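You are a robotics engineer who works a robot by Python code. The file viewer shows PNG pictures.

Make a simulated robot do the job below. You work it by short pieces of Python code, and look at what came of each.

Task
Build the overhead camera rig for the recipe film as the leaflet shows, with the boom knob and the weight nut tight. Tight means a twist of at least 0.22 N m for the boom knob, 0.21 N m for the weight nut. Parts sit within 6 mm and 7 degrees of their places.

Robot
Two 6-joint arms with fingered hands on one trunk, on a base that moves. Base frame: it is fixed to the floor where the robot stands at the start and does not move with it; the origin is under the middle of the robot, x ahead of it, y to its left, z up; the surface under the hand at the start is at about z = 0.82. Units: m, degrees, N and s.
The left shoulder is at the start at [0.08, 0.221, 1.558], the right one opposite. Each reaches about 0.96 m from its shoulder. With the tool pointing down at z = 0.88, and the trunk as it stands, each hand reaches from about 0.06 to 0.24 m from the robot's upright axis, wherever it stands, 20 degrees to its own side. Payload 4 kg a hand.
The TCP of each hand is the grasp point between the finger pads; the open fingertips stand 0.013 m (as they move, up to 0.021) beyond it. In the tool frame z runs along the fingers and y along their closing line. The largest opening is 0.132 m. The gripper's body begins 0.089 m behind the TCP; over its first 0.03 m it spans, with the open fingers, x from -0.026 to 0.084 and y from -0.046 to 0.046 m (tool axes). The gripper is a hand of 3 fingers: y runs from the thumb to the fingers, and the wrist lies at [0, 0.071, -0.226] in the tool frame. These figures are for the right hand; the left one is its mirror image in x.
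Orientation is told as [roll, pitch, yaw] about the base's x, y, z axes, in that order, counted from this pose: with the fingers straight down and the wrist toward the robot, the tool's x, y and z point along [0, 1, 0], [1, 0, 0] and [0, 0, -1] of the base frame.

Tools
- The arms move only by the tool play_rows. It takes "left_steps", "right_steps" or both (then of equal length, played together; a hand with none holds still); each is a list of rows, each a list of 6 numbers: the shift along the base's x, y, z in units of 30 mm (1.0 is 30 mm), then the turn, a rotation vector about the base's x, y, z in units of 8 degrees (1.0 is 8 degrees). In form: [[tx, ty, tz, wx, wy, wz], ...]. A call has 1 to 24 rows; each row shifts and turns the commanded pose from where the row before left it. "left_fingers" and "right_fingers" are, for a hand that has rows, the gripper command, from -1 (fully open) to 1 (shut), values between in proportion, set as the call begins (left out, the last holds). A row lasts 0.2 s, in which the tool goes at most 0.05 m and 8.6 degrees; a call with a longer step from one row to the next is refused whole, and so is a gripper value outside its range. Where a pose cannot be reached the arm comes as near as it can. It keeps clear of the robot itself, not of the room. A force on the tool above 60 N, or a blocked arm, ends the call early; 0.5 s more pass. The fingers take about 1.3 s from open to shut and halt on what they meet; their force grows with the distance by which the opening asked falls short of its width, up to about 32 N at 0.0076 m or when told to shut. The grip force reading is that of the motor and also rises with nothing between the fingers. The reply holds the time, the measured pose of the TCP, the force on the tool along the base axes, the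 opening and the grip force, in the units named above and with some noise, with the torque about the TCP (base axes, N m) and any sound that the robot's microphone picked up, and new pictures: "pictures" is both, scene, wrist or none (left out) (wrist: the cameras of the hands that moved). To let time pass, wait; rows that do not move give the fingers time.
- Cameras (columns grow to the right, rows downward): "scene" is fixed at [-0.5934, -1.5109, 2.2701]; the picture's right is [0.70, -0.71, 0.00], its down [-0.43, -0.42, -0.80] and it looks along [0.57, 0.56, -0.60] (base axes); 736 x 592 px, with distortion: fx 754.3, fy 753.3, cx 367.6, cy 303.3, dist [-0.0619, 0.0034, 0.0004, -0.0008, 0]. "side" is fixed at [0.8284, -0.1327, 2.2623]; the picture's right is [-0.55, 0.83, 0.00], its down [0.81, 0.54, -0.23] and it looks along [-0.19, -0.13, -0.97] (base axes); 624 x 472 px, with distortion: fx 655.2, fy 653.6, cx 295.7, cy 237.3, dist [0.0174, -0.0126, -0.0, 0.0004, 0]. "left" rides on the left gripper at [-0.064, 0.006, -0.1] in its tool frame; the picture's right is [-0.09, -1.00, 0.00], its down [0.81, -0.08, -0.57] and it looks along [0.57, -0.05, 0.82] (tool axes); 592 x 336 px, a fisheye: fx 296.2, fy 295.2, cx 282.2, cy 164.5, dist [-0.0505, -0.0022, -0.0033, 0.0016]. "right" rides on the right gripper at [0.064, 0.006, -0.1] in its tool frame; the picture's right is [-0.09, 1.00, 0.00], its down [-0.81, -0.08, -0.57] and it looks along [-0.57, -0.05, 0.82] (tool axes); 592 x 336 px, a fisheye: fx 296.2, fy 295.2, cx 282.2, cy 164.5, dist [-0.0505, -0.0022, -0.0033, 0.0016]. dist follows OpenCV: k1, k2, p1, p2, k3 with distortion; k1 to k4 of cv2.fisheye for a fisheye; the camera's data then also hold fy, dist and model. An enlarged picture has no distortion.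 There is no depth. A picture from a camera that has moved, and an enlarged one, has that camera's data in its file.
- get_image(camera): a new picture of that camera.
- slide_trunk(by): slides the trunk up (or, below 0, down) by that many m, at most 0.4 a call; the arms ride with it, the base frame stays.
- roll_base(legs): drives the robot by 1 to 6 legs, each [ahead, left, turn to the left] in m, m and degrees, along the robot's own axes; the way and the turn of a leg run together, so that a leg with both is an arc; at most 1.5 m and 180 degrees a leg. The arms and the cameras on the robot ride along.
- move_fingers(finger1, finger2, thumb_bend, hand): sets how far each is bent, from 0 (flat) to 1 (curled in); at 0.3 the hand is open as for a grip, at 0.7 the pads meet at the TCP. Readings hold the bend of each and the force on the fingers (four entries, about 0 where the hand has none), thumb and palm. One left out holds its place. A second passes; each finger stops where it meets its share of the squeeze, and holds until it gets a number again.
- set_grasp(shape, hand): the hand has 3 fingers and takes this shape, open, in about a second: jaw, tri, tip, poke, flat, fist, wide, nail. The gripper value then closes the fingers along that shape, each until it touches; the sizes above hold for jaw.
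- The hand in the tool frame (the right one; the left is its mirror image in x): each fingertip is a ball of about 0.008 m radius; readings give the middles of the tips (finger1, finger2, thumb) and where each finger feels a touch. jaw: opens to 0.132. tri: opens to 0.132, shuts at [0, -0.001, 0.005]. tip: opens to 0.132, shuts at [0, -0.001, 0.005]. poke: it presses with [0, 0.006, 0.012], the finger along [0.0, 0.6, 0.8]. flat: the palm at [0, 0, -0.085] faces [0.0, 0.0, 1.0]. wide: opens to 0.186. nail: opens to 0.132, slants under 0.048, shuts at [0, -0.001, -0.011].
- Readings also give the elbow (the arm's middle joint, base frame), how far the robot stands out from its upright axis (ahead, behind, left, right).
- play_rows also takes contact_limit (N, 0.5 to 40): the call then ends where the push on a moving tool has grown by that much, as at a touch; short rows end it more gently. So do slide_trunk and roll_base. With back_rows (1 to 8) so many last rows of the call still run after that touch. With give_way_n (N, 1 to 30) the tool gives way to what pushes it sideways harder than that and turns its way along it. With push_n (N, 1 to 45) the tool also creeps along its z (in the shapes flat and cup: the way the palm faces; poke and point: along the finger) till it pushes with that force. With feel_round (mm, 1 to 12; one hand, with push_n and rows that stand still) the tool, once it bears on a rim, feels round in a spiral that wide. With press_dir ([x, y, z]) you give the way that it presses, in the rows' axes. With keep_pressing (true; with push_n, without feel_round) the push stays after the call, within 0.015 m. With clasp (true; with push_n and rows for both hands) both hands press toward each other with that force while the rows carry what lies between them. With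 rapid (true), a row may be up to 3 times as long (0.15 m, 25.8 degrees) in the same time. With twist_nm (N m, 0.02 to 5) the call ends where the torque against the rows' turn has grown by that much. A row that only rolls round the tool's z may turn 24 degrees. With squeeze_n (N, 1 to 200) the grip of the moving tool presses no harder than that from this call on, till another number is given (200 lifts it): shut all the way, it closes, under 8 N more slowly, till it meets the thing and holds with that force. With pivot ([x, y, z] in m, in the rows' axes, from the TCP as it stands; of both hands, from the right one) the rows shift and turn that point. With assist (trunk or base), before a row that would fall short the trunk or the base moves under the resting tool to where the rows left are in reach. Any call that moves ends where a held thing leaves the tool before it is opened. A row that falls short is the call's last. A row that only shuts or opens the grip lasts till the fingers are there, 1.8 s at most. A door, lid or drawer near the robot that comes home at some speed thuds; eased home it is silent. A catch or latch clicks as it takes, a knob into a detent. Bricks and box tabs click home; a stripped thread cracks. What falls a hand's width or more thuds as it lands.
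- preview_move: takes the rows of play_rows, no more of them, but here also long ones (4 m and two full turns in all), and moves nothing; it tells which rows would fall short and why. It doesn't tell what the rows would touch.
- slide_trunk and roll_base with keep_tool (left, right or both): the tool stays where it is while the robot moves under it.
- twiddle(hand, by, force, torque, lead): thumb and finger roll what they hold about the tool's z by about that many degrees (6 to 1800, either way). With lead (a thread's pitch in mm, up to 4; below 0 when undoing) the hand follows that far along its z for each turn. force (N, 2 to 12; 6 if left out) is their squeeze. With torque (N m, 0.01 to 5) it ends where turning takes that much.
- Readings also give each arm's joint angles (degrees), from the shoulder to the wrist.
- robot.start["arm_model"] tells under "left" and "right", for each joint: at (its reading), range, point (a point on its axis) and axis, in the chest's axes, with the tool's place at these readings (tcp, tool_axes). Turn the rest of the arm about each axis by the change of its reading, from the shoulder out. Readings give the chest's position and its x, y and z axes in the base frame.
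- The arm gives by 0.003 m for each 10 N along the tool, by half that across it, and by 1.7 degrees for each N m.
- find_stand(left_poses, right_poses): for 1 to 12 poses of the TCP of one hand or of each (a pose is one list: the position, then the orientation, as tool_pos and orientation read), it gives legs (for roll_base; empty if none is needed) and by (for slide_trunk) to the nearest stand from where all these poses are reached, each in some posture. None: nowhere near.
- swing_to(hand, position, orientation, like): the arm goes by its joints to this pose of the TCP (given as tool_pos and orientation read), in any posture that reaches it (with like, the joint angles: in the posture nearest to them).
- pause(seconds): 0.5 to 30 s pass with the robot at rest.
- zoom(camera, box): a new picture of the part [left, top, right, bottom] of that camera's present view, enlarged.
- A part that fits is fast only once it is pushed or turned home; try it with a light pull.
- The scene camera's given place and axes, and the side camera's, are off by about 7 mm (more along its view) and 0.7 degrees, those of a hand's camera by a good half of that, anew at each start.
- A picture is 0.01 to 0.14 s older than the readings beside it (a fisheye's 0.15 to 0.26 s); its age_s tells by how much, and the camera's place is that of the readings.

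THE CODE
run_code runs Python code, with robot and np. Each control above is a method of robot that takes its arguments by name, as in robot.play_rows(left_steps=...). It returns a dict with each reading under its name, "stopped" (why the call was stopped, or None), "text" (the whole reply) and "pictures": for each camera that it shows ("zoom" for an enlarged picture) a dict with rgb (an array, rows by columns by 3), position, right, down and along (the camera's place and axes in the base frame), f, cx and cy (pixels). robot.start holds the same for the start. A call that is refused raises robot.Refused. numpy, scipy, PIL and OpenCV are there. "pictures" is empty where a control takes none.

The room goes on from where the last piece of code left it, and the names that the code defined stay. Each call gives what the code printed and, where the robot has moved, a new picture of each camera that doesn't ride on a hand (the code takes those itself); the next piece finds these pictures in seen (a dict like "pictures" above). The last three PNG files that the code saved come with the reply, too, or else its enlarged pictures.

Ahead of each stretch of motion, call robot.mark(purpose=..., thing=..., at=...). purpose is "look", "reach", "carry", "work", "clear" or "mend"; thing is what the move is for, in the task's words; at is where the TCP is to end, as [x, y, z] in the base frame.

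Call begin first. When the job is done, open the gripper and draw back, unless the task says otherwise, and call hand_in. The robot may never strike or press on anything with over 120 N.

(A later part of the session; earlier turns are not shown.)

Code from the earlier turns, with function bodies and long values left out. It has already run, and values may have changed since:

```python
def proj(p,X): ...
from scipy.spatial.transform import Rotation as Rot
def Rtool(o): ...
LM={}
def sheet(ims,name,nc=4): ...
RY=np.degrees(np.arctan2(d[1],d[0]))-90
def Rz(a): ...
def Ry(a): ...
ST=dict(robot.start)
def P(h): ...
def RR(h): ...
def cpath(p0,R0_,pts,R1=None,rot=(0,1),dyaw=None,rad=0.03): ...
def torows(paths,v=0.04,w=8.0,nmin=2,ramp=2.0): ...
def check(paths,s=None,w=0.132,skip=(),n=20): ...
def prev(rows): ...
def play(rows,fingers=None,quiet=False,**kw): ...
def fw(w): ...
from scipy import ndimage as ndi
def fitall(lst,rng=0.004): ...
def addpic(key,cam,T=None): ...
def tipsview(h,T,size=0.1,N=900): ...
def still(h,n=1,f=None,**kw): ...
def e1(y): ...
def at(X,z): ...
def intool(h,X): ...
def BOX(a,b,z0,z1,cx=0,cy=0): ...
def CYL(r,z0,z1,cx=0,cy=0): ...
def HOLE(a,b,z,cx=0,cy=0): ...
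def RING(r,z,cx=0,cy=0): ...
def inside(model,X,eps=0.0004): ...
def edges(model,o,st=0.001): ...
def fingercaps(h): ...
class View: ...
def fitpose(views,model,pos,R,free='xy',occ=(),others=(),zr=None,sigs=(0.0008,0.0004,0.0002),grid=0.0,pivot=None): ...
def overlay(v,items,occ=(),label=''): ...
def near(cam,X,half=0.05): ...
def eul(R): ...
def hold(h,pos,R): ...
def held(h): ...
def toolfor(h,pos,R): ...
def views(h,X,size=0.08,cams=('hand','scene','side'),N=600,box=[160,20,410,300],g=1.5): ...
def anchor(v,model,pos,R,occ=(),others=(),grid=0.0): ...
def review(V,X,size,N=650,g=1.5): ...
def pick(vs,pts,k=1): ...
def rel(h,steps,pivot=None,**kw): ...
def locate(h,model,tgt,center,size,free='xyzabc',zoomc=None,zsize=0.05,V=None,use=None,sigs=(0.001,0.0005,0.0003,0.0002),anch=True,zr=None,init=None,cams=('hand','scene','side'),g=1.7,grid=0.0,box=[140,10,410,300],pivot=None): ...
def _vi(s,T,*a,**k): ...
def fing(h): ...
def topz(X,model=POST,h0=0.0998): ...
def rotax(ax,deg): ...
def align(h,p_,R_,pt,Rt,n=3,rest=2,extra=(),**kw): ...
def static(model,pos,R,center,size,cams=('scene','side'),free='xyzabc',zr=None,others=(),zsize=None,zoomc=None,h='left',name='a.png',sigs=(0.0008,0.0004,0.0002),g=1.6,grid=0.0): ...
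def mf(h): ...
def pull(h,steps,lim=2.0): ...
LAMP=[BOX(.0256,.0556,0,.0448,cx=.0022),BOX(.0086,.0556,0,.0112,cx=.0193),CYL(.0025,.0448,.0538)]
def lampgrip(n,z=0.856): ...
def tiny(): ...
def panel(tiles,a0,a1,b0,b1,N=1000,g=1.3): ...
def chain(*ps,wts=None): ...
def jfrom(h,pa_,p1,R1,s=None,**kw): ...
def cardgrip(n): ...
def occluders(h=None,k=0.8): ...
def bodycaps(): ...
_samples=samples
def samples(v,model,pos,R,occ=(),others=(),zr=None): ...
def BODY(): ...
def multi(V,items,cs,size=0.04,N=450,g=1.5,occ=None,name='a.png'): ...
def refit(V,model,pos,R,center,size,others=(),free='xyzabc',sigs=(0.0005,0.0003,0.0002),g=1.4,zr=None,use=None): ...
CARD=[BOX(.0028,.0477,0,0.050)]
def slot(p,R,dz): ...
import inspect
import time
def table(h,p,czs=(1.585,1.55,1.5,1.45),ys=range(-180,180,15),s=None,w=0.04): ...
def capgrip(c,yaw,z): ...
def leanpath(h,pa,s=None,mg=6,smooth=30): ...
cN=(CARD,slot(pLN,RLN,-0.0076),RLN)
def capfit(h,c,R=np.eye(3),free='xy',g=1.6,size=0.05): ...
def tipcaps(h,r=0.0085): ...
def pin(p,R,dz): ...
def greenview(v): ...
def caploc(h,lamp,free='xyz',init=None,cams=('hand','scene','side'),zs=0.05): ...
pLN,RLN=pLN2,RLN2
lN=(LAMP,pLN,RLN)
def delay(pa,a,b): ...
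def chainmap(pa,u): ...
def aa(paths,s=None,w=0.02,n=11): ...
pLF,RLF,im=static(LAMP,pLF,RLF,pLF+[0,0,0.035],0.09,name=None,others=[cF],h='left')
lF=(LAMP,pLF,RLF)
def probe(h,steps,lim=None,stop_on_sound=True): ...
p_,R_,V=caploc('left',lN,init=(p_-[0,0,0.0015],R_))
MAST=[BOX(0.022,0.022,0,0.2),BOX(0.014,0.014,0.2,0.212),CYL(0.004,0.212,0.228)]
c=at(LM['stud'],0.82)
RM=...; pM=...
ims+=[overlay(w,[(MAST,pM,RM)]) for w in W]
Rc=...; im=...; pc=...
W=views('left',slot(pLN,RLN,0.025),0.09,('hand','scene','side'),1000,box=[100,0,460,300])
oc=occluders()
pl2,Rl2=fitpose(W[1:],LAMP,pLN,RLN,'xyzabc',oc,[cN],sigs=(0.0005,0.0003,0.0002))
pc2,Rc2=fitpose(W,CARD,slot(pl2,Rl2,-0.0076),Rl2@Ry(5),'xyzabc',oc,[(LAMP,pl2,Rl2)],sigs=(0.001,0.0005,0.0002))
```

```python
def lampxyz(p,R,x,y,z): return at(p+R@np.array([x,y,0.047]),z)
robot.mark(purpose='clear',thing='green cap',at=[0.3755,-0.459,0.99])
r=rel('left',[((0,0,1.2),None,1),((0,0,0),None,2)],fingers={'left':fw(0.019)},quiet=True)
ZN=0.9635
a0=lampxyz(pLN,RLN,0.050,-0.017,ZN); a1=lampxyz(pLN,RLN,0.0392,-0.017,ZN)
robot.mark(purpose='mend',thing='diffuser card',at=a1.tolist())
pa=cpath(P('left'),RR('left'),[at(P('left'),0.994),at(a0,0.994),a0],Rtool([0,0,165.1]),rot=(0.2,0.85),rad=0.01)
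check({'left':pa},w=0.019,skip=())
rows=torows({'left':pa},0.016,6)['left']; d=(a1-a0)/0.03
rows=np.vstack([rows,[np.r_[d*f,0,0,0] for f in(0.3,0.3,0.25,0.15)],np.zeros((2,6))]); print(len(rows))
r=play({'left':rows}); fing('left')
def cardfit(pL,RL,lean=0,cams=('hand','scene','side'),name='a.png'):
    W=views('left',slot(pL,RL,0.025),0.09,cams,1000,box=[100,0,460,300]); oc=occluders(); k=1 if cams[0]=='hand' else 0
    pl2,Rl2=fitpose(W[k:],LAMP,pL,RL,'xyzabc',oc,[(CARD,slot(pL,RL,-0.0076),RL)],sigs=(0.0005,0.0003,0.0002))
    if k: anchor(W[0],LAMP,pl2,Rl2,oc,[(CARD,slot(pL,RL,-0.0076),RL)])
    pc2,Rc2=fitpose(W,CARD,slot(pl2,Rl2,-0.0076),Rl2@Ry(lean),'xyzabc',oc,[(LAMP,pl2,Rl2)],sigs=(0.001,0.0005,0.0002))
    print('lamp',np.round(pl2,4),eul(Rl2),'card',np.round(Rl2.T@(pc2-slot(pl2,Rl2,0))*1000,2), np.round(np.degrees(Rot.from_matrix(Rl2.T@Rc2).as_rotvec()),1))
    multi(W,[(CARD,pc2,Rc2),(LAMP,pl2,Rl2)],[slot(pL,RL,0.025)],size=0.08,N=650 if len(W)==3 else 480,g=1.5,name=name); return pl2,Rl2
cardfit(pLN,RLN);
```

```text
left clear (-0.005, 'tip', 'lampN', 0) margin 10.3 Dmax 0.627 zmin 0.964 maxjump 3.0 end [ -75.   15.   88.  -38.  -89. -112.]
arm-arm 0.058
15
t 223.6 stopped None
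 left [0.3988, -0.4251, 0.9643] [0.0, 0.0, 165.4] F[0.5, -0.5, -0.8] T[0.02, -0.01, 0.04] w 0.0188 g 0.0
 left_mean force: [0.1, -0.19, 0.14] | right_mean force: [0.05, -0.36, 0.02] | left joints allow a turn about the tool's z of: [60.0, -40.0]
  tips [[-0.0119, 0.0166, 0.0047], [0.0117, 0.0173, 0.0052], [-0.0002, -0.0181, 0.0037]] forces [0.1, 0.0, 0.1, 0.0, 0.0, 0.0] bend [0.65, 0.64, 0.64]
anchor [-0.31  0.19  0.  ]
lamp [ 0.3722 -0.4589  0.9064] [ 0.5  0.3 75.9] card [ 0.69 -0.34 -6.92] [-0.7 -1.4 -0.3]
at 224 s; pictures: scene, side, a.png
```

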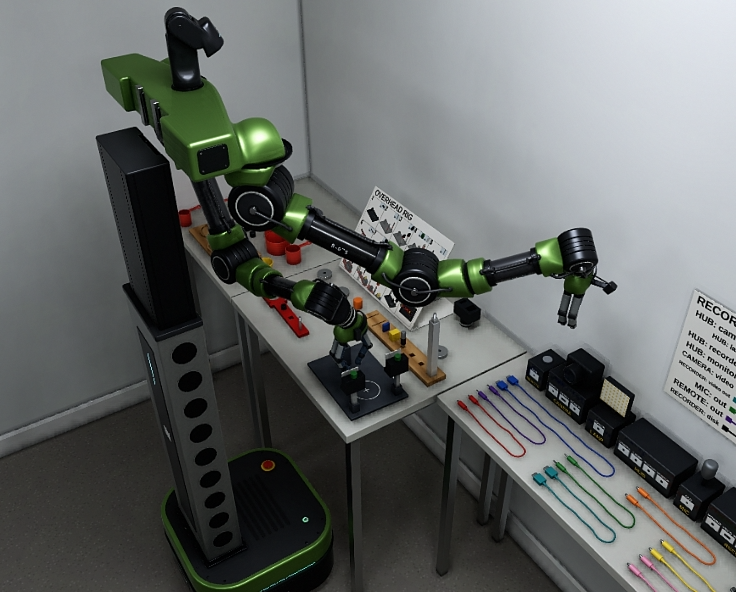

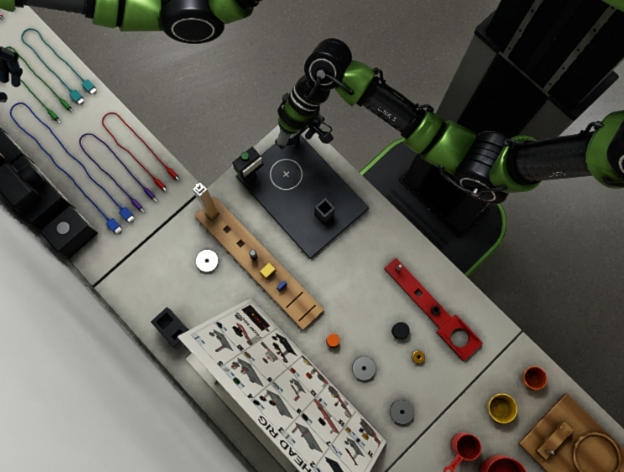

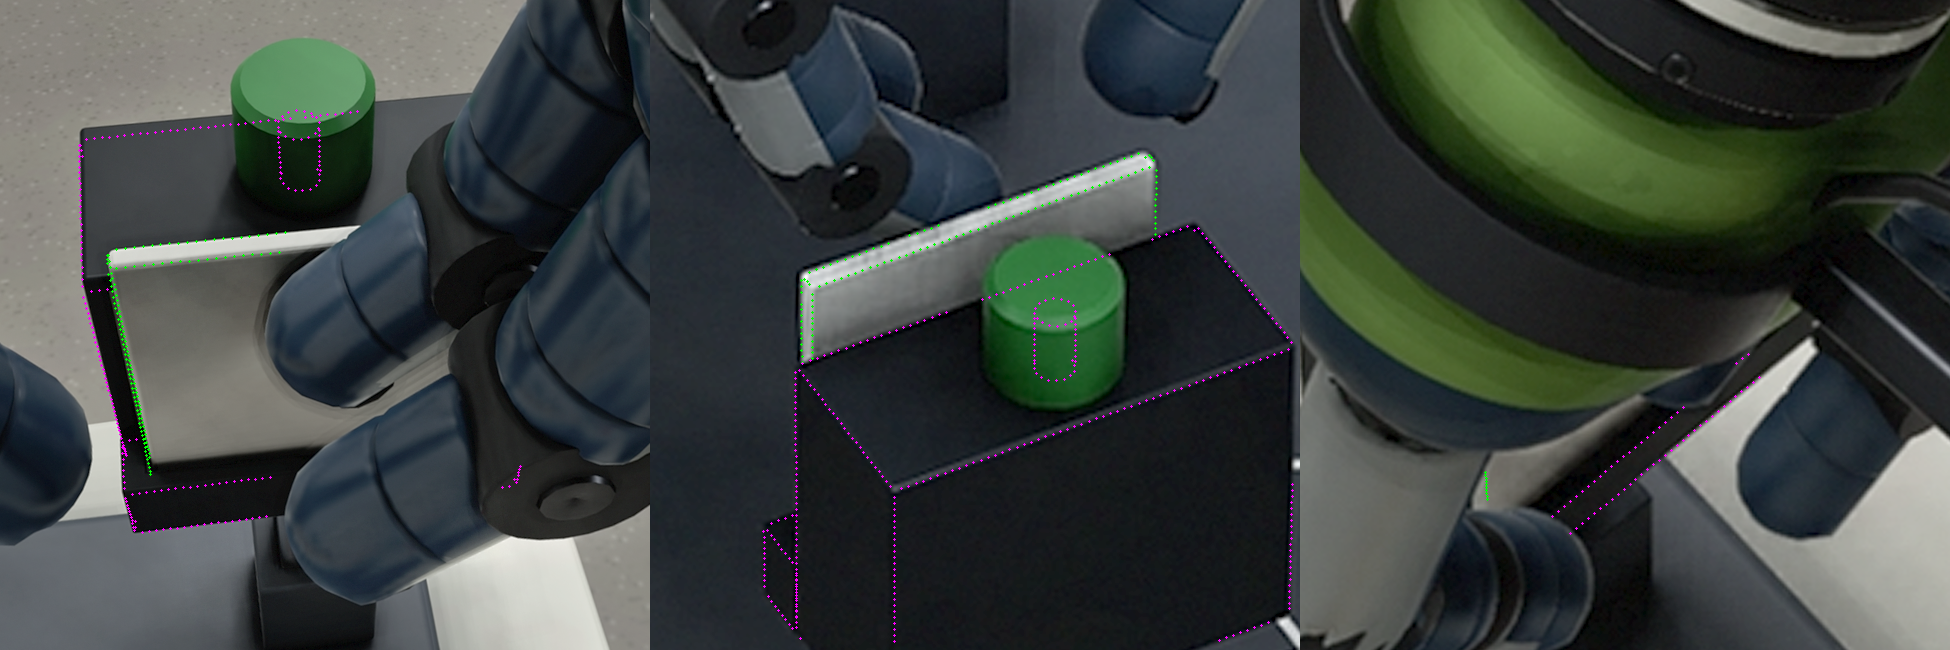

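```python
b0=lampxyz(pLF,RLF,0.051,-0.017,ZN); b1=lampxyz(pLF,RLF,0.0392,-0.017,ZN)
robot.mark(purpose='mend',thing='diffuser card',at=b1.tolist())
pa=cpath(P('left'),RR('left'),[lampxyz(pLN,RLN,0.053,-0.022,ZN),b0+0.003*e1(75.1),b0],Rtool([0,0,165.1]),rad=0.008)
check({'left':pa},w=0.019)
rows=torows({'left':pa},0.025,6)['left']; d=(b1-b0)/0.03
rows=np.vstack([rows,[np.r_[d*f,0,0,0] for f in(0.3,0.3,0.25,0.15)],np.zeros((2,6))]); print(len(rows))
r=play({'left':rows})
cardfit(pLF,RLF);
pLN,RLN=cardfit(pLN,RLN,cams=('scene','side'),name='c.png')
```

```text
left clear (-0.005, 'tip', 'lampN', 0) margin 25.6 Dmax 0.615 zmin 0.963 maxjump 1.0 end [ -61.   24.   75.  -34.  -78. -120.]
arm-arm 0.104
14
t 226.5 stopped None
 left [0.5253, -0.4607, 0.962] [0.0, 0.2, 164.8] F[-0.9, 0.8, 0.4] T[0.01, 0.0, 0.0] w 0.0188 g 0.0
 left_mean force: [-0.58, -0.26, -0.03] | right_mean force: [-0.2, -0.11, -0.23] | left joints allow a turn about the tool's z of: [40.0, -300.0]
anchor [-0.78 -1.44  0.  ]
lamp [ 0.4998 -0.4924  0.9066] [ 0.1 -0.1 75. ] card [ 0.85 -0.59 -7.22] [-0.3 -2.5 -0. ]
lamp [ 0.3721 -0.4591  0.9066] [ 0.4  0.2 75.8] card [ 60.99 -31.29 -41.5 ] [-11.7 -21.9  -7.3]
at 227 s; pictures: scene, side, a.png, c.png
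```

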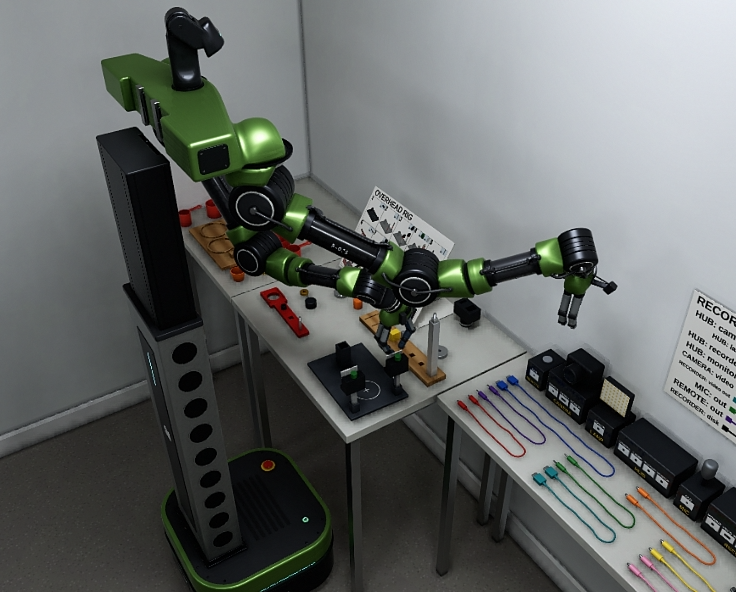

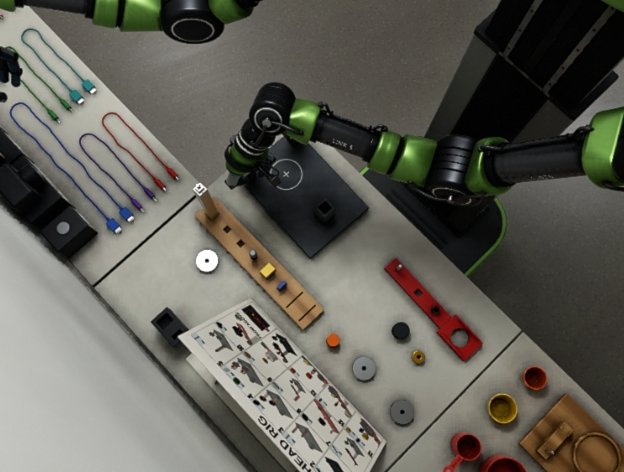

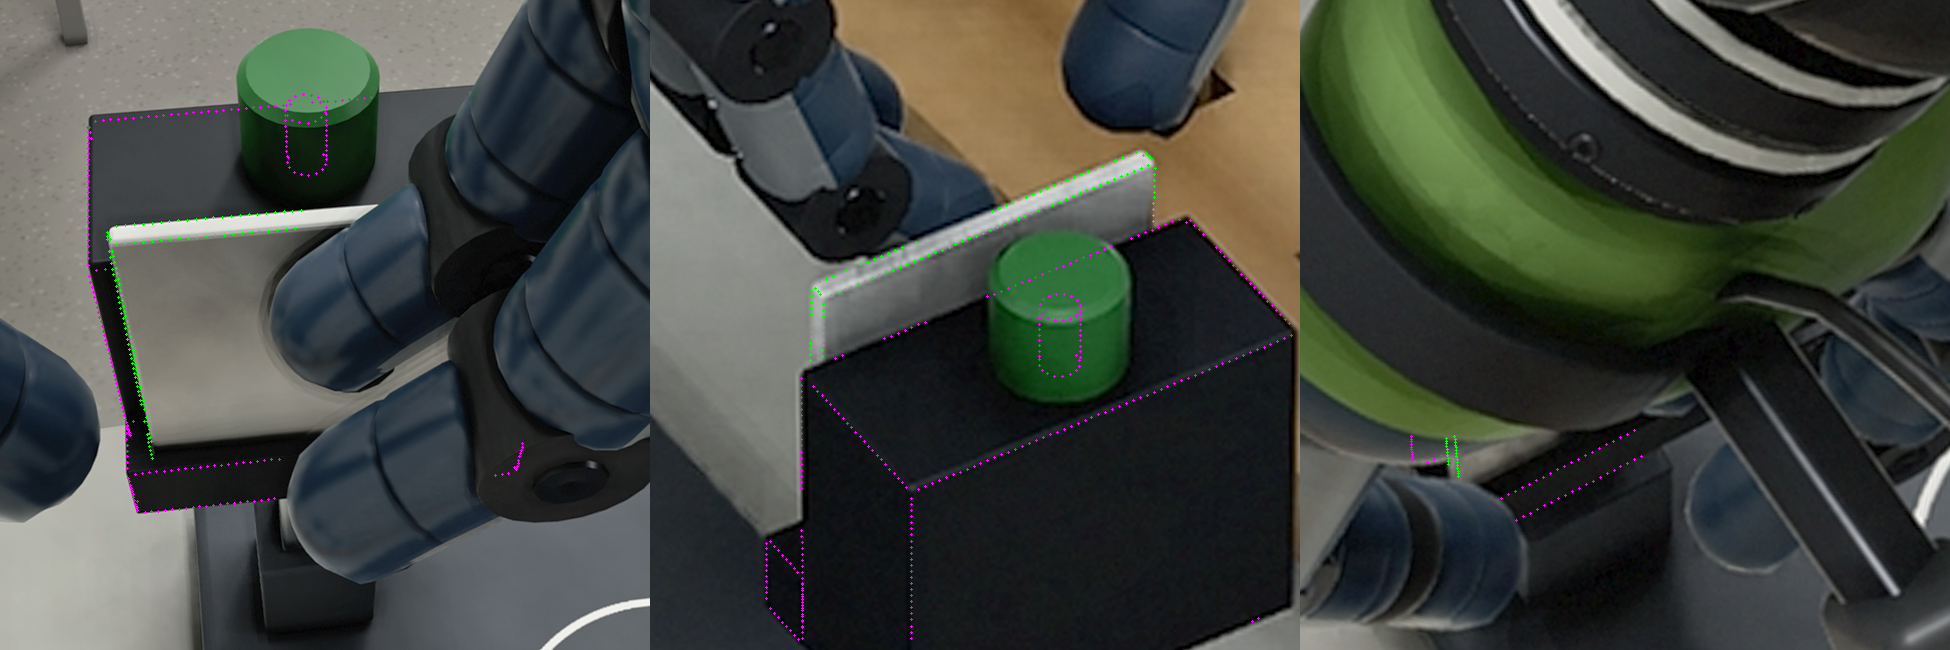

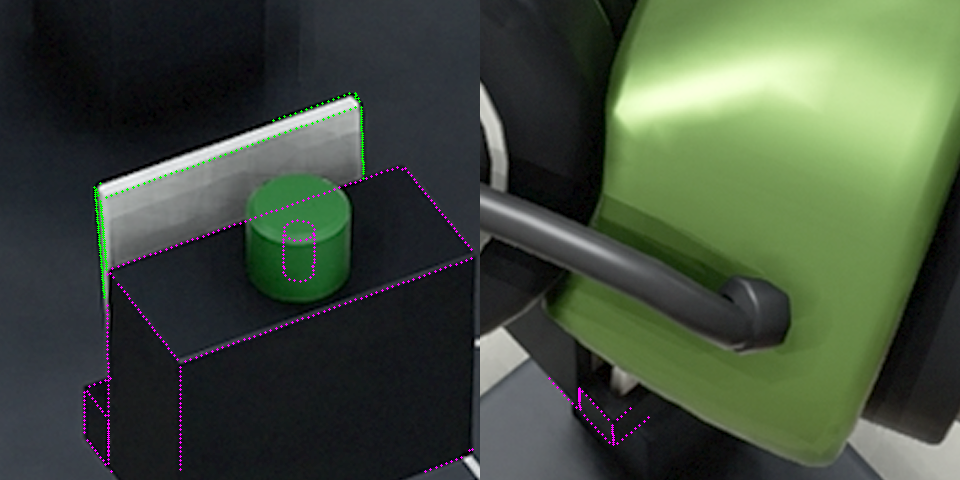

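```python
def cardlean(pL,RL,cams=('scene',),name='a.png',h='left'):
    W=views(h,slot(pL,RL,0.025),0.09,cams,1000,box=[100,0,460,300]); oc=occluders(); best=[]
    for x in np.arange(-0.8,0.9,0.4):
      for y in(-0.6,0,0.6):
        for a in np.arange(-5,9.1,0.5):
            p=slot(pL,RL,-0.0075)+RL@[x/1000,y/1000,0]; R=RL@Ry(a); tot=0
            for v in W:
                Pn,Tn=_samples(v,CARD,p,R,oc,[(LAMP,pL,RL)],None) if len(best)==0 or True else None
                if len(Pn)<3: continue
                Wp=Pn@R.T+p; uv=proj(v.p,Wp); t=proj(v.p,Wp+1e-4*Tn@R.T)-uv; t/=np.linalg.norm(t,axis=1)[:,None]+1e-12
                G=v.grad(0.0003); g=np.stack([ndi.map_coordinates(G[...,c],[uv[:,1],uv[:,0]],order=1) for c in range(6)],1)
                tot+=np.sqrt(np.linalg.norm(-g[:,:3]*t[:,1:]+g[:,3:]*t[:,:1],axis=1)+0.5).mean()
            best.append((tot,x,y,a,p,R))
    best.sort(key=lambda b:-b[0]); print([np.round(b[:4],2).tolist() for b in best[:4]])
    multi(W,[(CARD,best[0][4],best[0][5]),(LAMP,pL,RL)],[slot(pL,RL,0.025)],size=0.08,N=800,g=1.5,name=name)
t0=time.time(); cardlean(pLN,RLN); print(time.time()-t0)
```

```text
[[7.68, 0.4, 0.0, 5.0], [7.68, 0.8, 0.0, 4.5], [7.66, 0.0, 0.0, 5.5], [7.6, -0.4, 0.0, 6.0]]
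10.902670860290527
at 227 s; pictures: a.png
```

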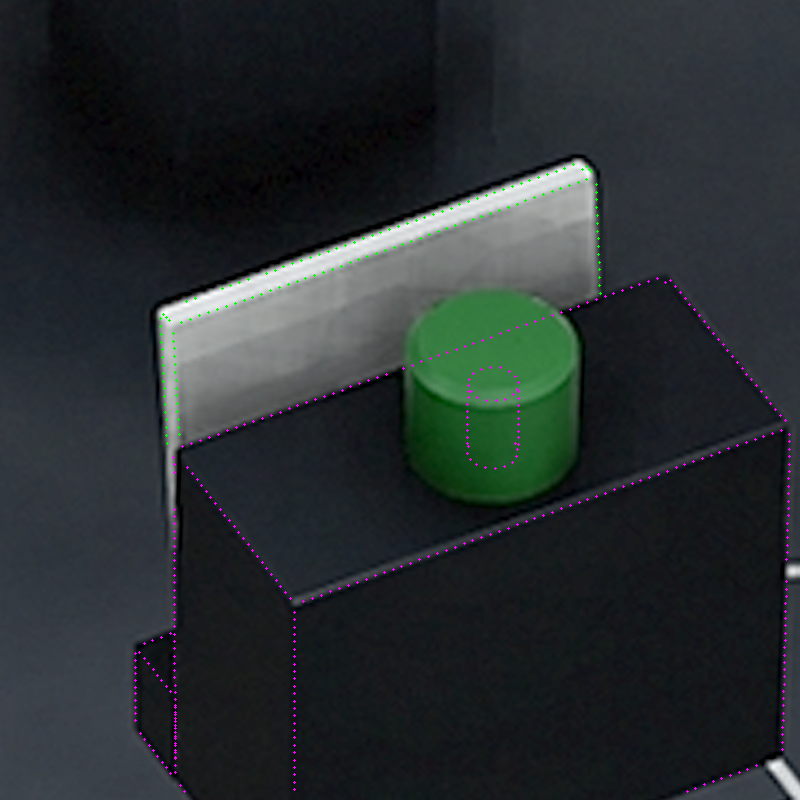

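```python
pLF,RLF=np.array([0.4998,-0.4924,0.9068]),Rot.from_euler('xyz',[0.1,-0.2,75],degrees=True).as_matrix(); lF=(LAMP,pLF,RLF)
robot.mark(purpose='mend',thing='diffuser card',at=(P('left')-0.0025*e1(75.1)).tolist())
d=-2.6*e1(75.1)
r=rel('left',[(d,None,3),((0,0,0),None,3)])
W=views('left',slot(pLF,RLF,0.03),0.07,('hand','scene'),800,box=[100,0,460,300])
sheet([overlay(w,[lF],occluders()) for w in W],'a.png',2)
```

```text
t 227.8 stopped None
 left [0.5255, -0.4608, 0.9632] [0.1, 0.2, 164.8] F[0.3, -0.8, -0.5] T[0.02, 0.0, 0.01] w 0.0188 g 0.1
 left_mean force: [0.21, 0.44, 0.1] | right_mean force: [0.06, -0.05, 0.06] | left joints allow a turn about the tool's z of: [40.0, -150.0]
at 228 s; pictures: scene, side, a.png
```

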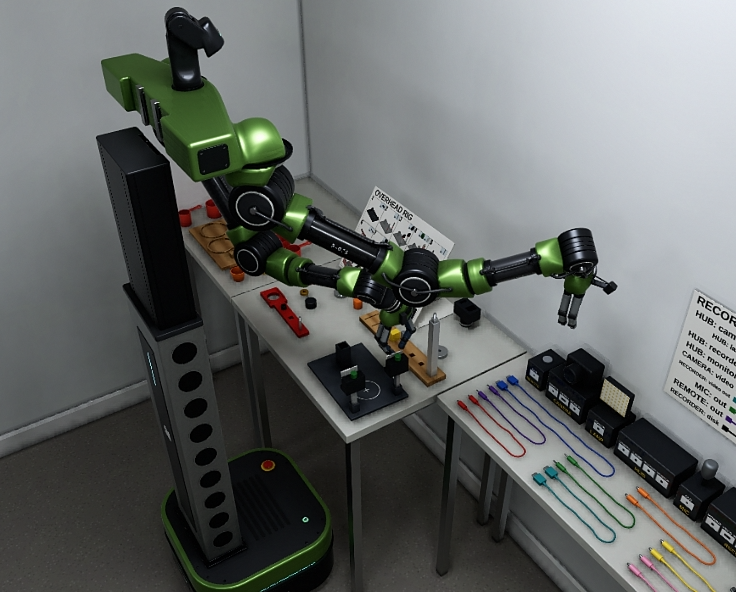

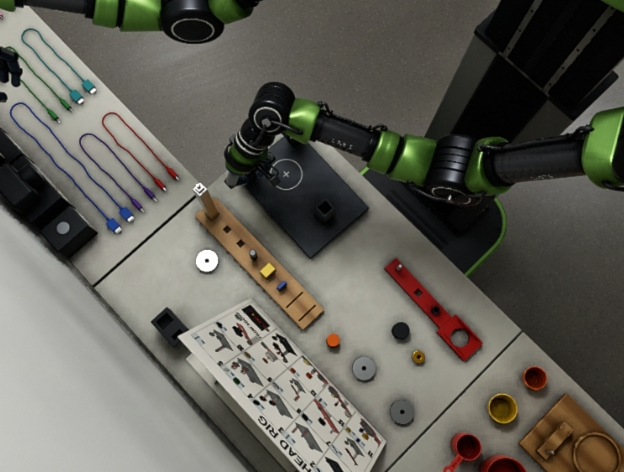

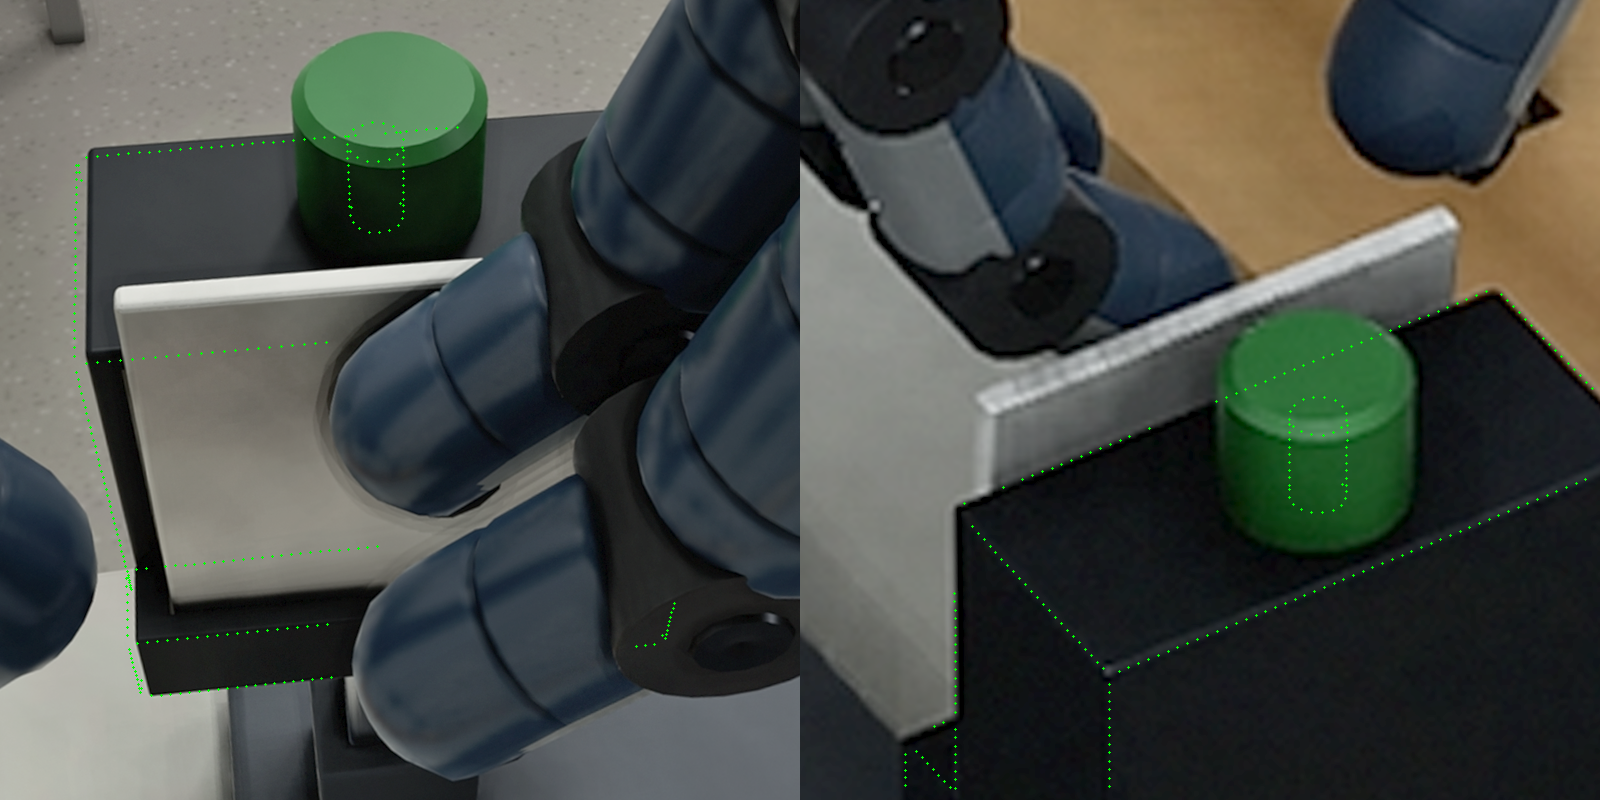

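```python
a0=lampxyz(pLN,RLN,0.051,-0.017,ZN); a1=lampxyz(pLN,RLN,0.0362,-0.017,ZN)
robot.mark(purpose='mend',thing='diffuser card',at=a1.tolist())
pa=cpath(P('left'),RR('left'),[lampxyz(pLF,RLF,0.053,-0.014,ZN),a0+0.003*e1(75.1),a0],Rtool([0,0,165.1]),rad=0.008)
rows=torows({'left':pa},0.025,6)['left']; d=(a1-a0)/0.03
rows=np.vstack([rows,[np.r_[d*f,0,0,0] for f in(0.3,0.25,0.2,0.15,0.1)],np.zeros((3,6))]); print(len(rows))
r=play({'left':rows})
ims=[]
for pL,RL in((pLN,RLN),(pLF,RLF)):
    W=views('left',slot(pL,RL,0.03),0.08,('scene',),800); ims+=[overlay(w,[(LAMP,pL,RL)],occluders()) for w in W]
sheet(ims,'a.png',2)
```

```text
16
t 231.1 stopped None
 left [0.3979, -0.4291, 0.9627] [-0.1, -0.3, 165.1] F[0.1, -0.6, 0.0] T[-0.03, -0.02, -0.04] w 0.0188 g 0.1
 left_mean force: [0.11, -0.38, -0.1] | right_mean force: [-0.08, 0.04, 0.24] | left joints allow a turn about the tool's z of: [60.0, -40.0]
at 231 s; pictures: scene, side, a.png
```

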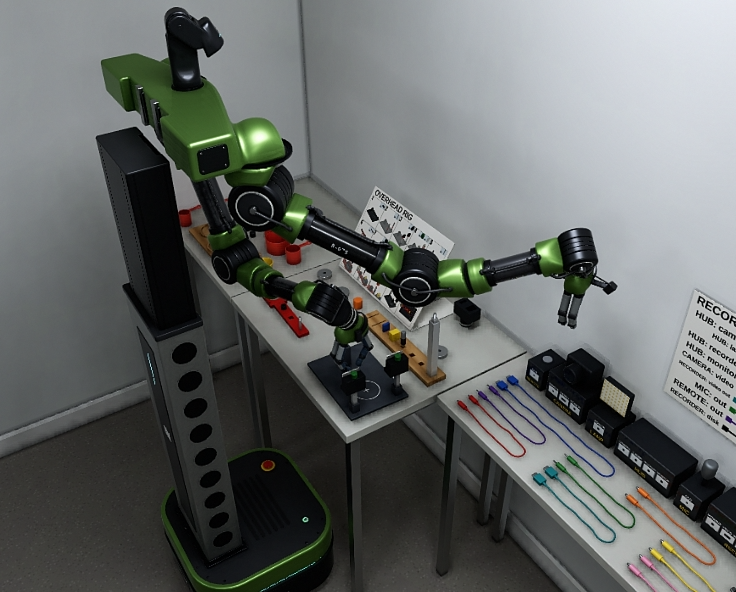

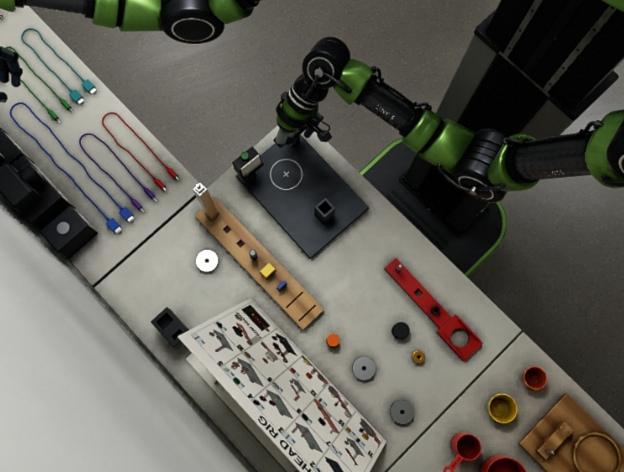

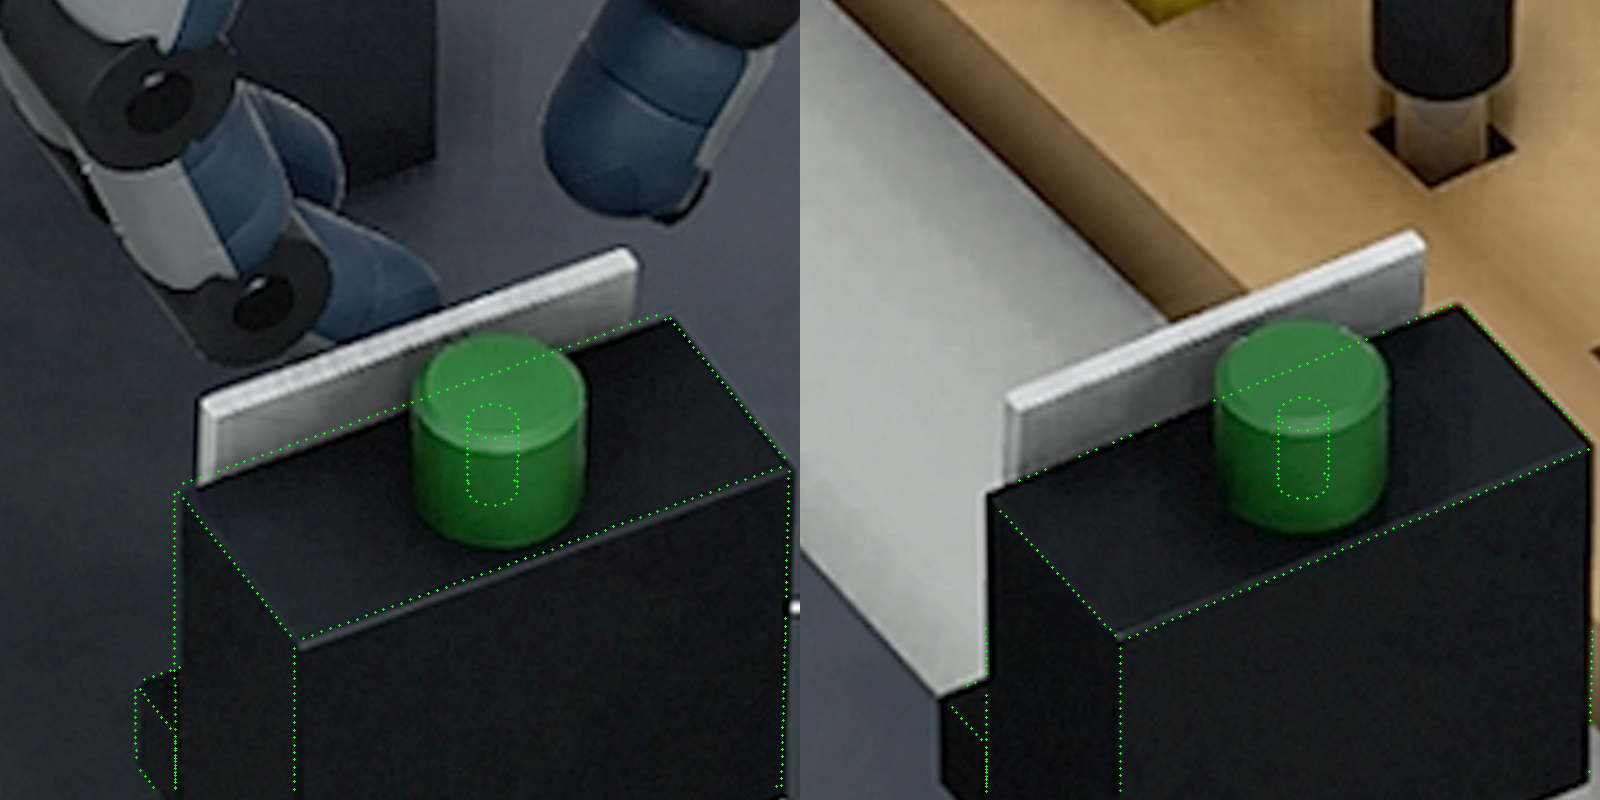

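```python
YM=RY+180
gM=at(pM,0.992)
pa=cpath(P('left'),RR('left'),[P('left')+0.022*e1(75.1)+[0,0,0.004],[0.50,-0.41,0.997],gM+0.065*e1(RY+90),gM],Rtool([0,0,YM]),rad=[0.015,0.05,0.035])
check({'left':pa},w=0.05,skip=('lampN',)); check({'left':pa},w=0.05,skip=('mast',)); aa({'left':pa},w=0.05)
rows=torows({'left':pa},0.028,6); prev(rows); tiny()
```

```text
left clear (0.011, 'tip', 'mast', 200) margin 18.5 Dmax 0.684 zmin 0.963 maxjump 5.0 end [ -55.   42.   49.  -34.  -70. -119.]
arm-arm 0.086
left clear (-0.008, 'tip', 'lampN', 0) margin 18.5 Dmax 0.684 zmin 0.963 maxjump 5.0 end [ -55.   42.   49.  -34.  -70. -119.]
arm-arm 0.086
aa [np.float64(0.104), np.float64(0.108), np.float64(0.101), np.float64(0.099), np.float64(0.101), np.float64(0.106), np.float64(0.113), np.float64(0.122), np.float64(0.126), np.float64(0.109), np.float64(0.086)]
13 rows; every row is in reach
left fingertips at the last pose, as now bent (base frame): [[0.607, -0.494, 0.988], [0.602, -0.518, 0.988], [0.638, -0.513, 0.989]]
at 231 s; pictures: scene, side, t.png
```

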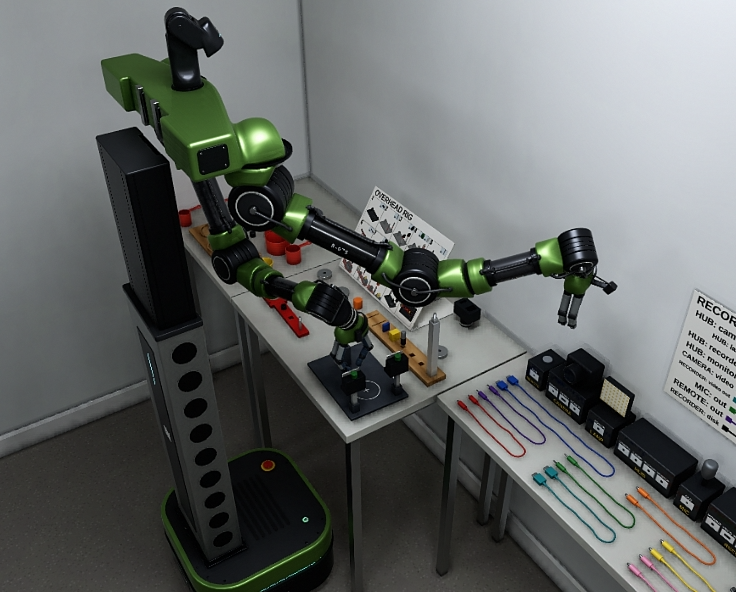

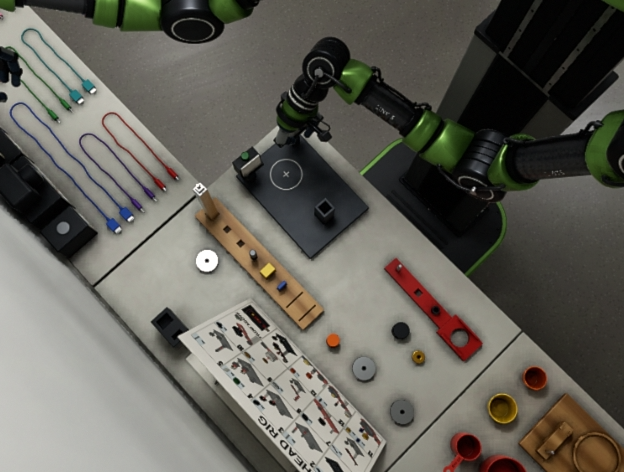

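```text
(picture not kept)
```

```python
robot.mark(purpose='reach',thing='mast',at=gM.tolist())
x=rows['left']; r=play({'left':x[:2]},quiet=True)
r=play({'left':np.vstack([x[2:],np.zeros((2,6))])},fingers={'left':fw(0.048)}); fing('left')
MAST=[BOX(0.0215,0.0215,0,0.2005),BOX(0.0137,0.0137,0.2005,0.212),CYL(0.0039,0.212,0.2272)]
ph,Rh,ims=static(MAST,pM,RM,gM+[0,0,-0.02],0.14,cams=('hand',),free='xy',name=None,zr=(0.1,0.3),h='left',sigs=(0.001,0.0005,0.0003))
print(intool('left',at(ph,0.99)),intool('left',at(pM,0.99)))
for pL,RL in((pLN,RLN),):
    W=views('left',slot(pL,RL,0.03),0.08,('scene',),600); ims+=[overlay(w,[(LAMP,pL,RL)],occluders()) for w in W]
sheet(ims,'a.png',2)
```

```text
t 234.9 stopped None
 left [0.6235, -0.509, 0.9949] [-0.2, 0.2, 167.7] F[-0.3, -0.7, 0.8] T[0.0, -0.02, -0.01] w 0.0476 g 0.1
 left_mean force: [0.13, -0.05, -0.07] | right_mean force: [-0.03, -0.46, 0.11] | left joints allow a turn about the tool's z of: [40.0, -30.0]
  tips [[-0.0122, 0.0326, 0.0056], [0.0115, 0.0318, 0.0055], [0.0001, -0.0332, 0.0041]] forces [0.0, 0.0, 0.1, 0.0, 0.0, 0.0] bend [0.56, 0.56, 0.55]
static [ 0.6213 -0.51    0.82  ] [  0.    0.  -12.2]
[1.47 1.99 4.89] [1.47 1.99 4.89]
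at 235 s; pictures: scene, side, a.png
```

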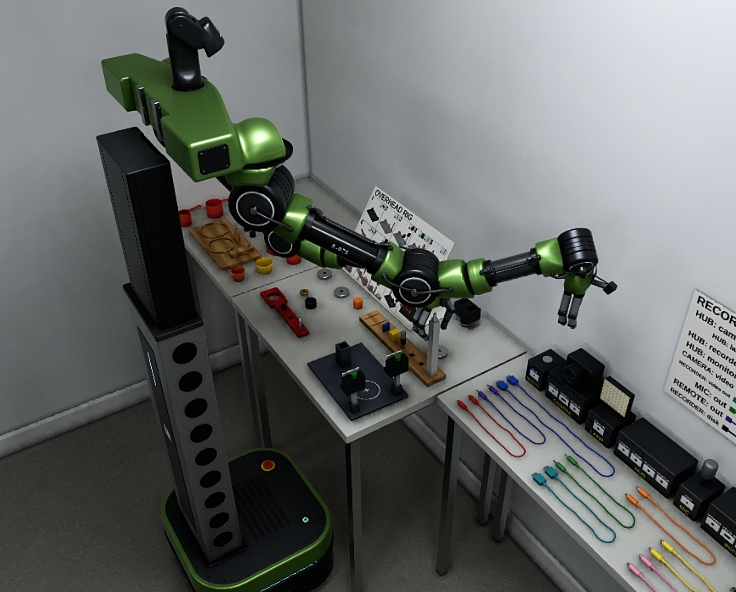

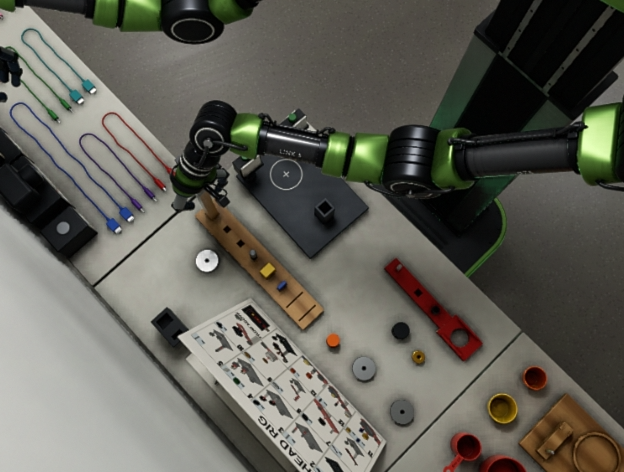

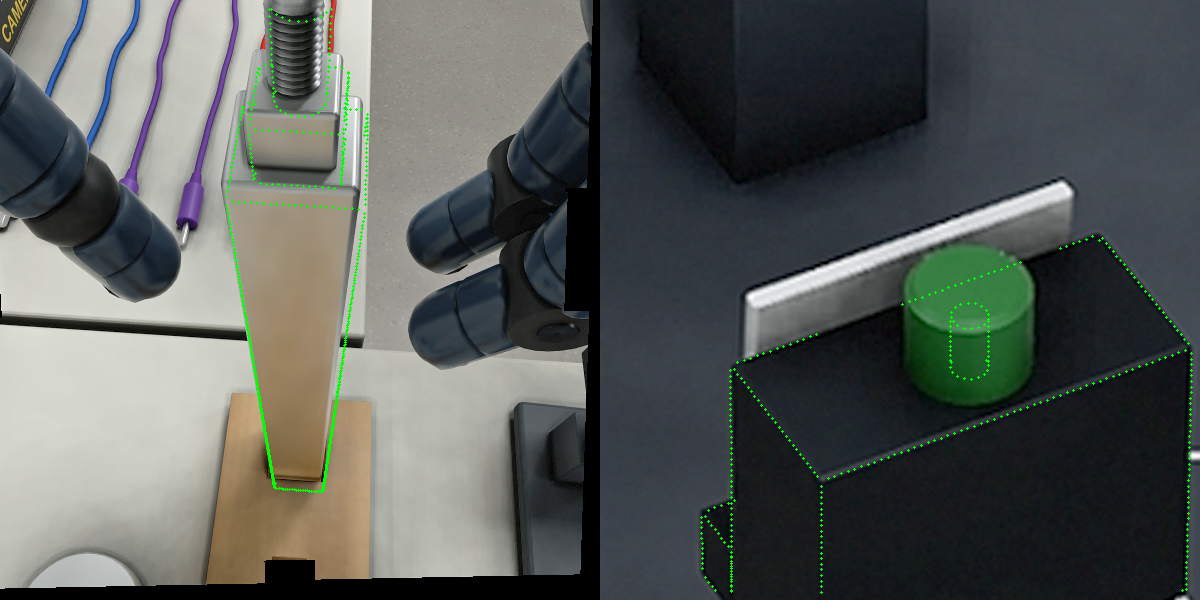

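```python
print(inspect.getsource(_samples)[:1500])
W=views('left',gM+[0,0,0.0],0.13,('hand',),1000,box=[140,10,440,336])
for dz in(0,0.002,0.003):
    ph,Rh=fitpose(W,MAST,pM+[0,0,dz],RM,'xy',occluders(),sigs=(0.001,0.0005,0.0003),zr=(0.95,1.1)); print(dz,intool('left',at(ph,0.99)))
ph,Rh=fitpose(W,MAST,ph,RM,'xyz',occluders(),sigs=(0.0005,0.0003,0.0002)); print(ph,intool('left',at(ph,0.99)))
sheet([overlay(W[0],[(MAST,ph,Rh)])],'a.png')
```

```text
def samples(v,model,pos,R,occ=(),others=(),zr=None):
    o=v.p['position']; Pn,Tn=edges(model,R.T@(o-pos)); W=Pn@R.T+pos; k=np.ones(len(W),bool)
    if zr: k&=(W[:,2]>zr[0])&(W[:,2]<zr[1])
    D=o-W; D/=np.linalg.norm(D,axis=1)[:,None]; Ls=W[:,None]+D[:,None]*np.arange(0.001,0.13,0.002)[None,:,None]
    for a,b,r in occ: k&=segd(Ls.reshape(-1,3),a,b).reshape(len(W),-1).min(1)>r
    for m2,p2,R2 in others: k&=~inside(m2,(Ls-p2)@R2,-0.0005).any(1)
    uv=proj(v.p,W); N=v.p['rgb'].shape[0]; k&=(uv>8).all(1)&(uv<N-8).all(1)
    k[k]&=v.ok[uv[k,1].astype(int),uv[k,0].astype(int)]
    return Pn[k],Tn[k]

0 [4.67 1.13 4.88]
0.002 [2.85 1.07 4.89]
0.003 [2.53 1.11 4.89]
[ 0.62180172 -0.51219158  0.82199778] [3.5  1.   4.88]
at 235 s; pictures: a.png
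```

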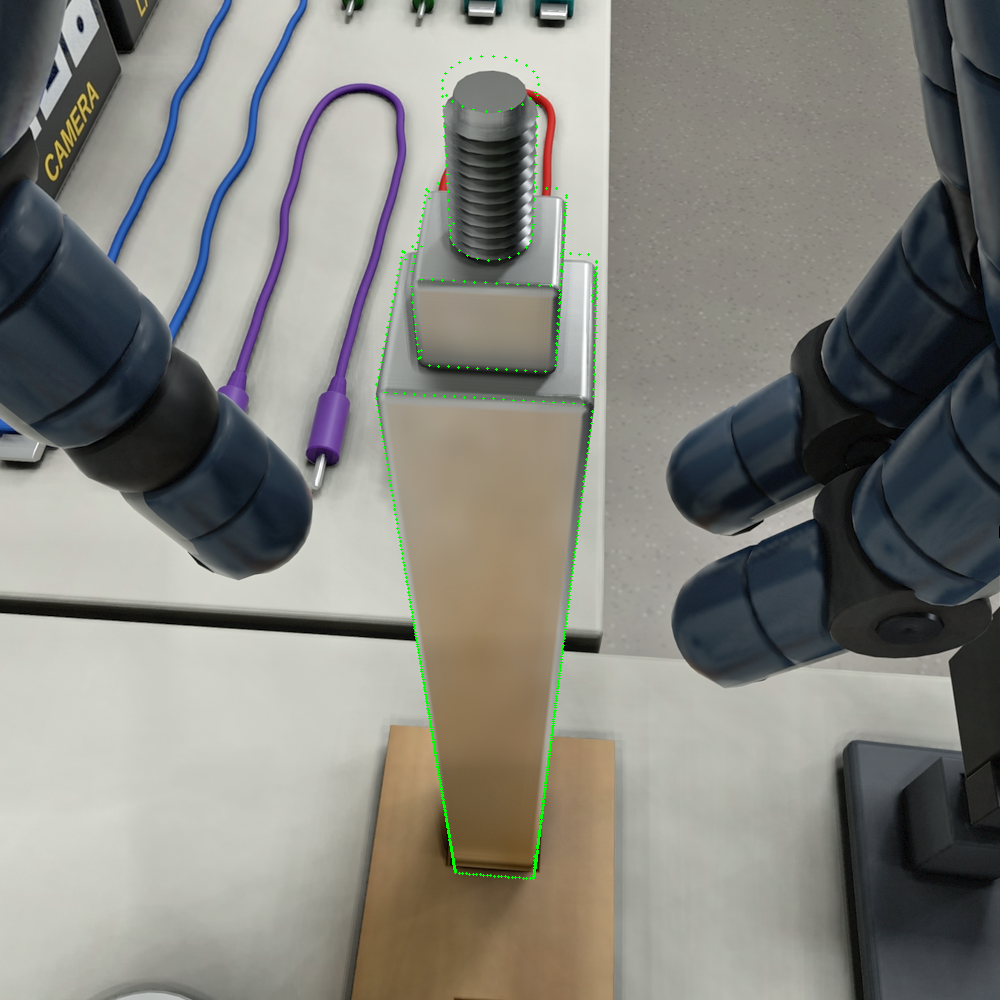

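```python
d=RR('left')@np.array([2.3,1.3,0])
robot.mark(purpose='reach',thing='mast',at=(P('left')+d/1000).tolist())
r=rel('left',[(d,None,1),((0,0,0),None,5)],fingers={'left':1},squeeze_n=20); fing('left')
hold('left',pM,RM)
p_,R_,V=locate('left',MAST,None,at(pM,0.93),0.27,init=(pM,RM),zoomc=at(pM,0.99),zsize=0.12,sigs=(0.0008,0.0004,0.0003),zr=(0.835,1.1),use=[1,2])
print(intool('left',p_+R_@[0,0,0.17]))
```

```text
t 236.7 stopped None
 left [0.6197, -0.5114, 0.9936] [-0.2, 0.2, 167.6] F[-0.9, -0.6, 0.7] T[0.01, -0.02, 0.04] w 0.0168 g 19.8
 left_mean force: [0.02, 0.06, 0.5] | left_touch: [[-0.0121, 0.0101, 0.0058], [0.0093, 0.01, 0.0053], [-0.0002, -0.012, 0.0044]] | right_mean force: [0.19, -0.29, 0.14] | left joints allow a turn about the tool's z of: [40.0, -30.0]
  tips [[-0.0124, 0.0156, 0.0047], [0.0126, 0.0157, 0.004], [-0.0004, -0.0193, 0.0038]] forces [3.6, 3.8, 0.1, 0.1, 7.2, 0.0] bend [0.65, 0.65, 0.65]
part [ 0.6218 -0.5092  0.8217] [  0.2  -0.1 -13. ]
[-1.93 -1.25  1.9 ]
at 237 s; pictures: scene, side, a.png
```

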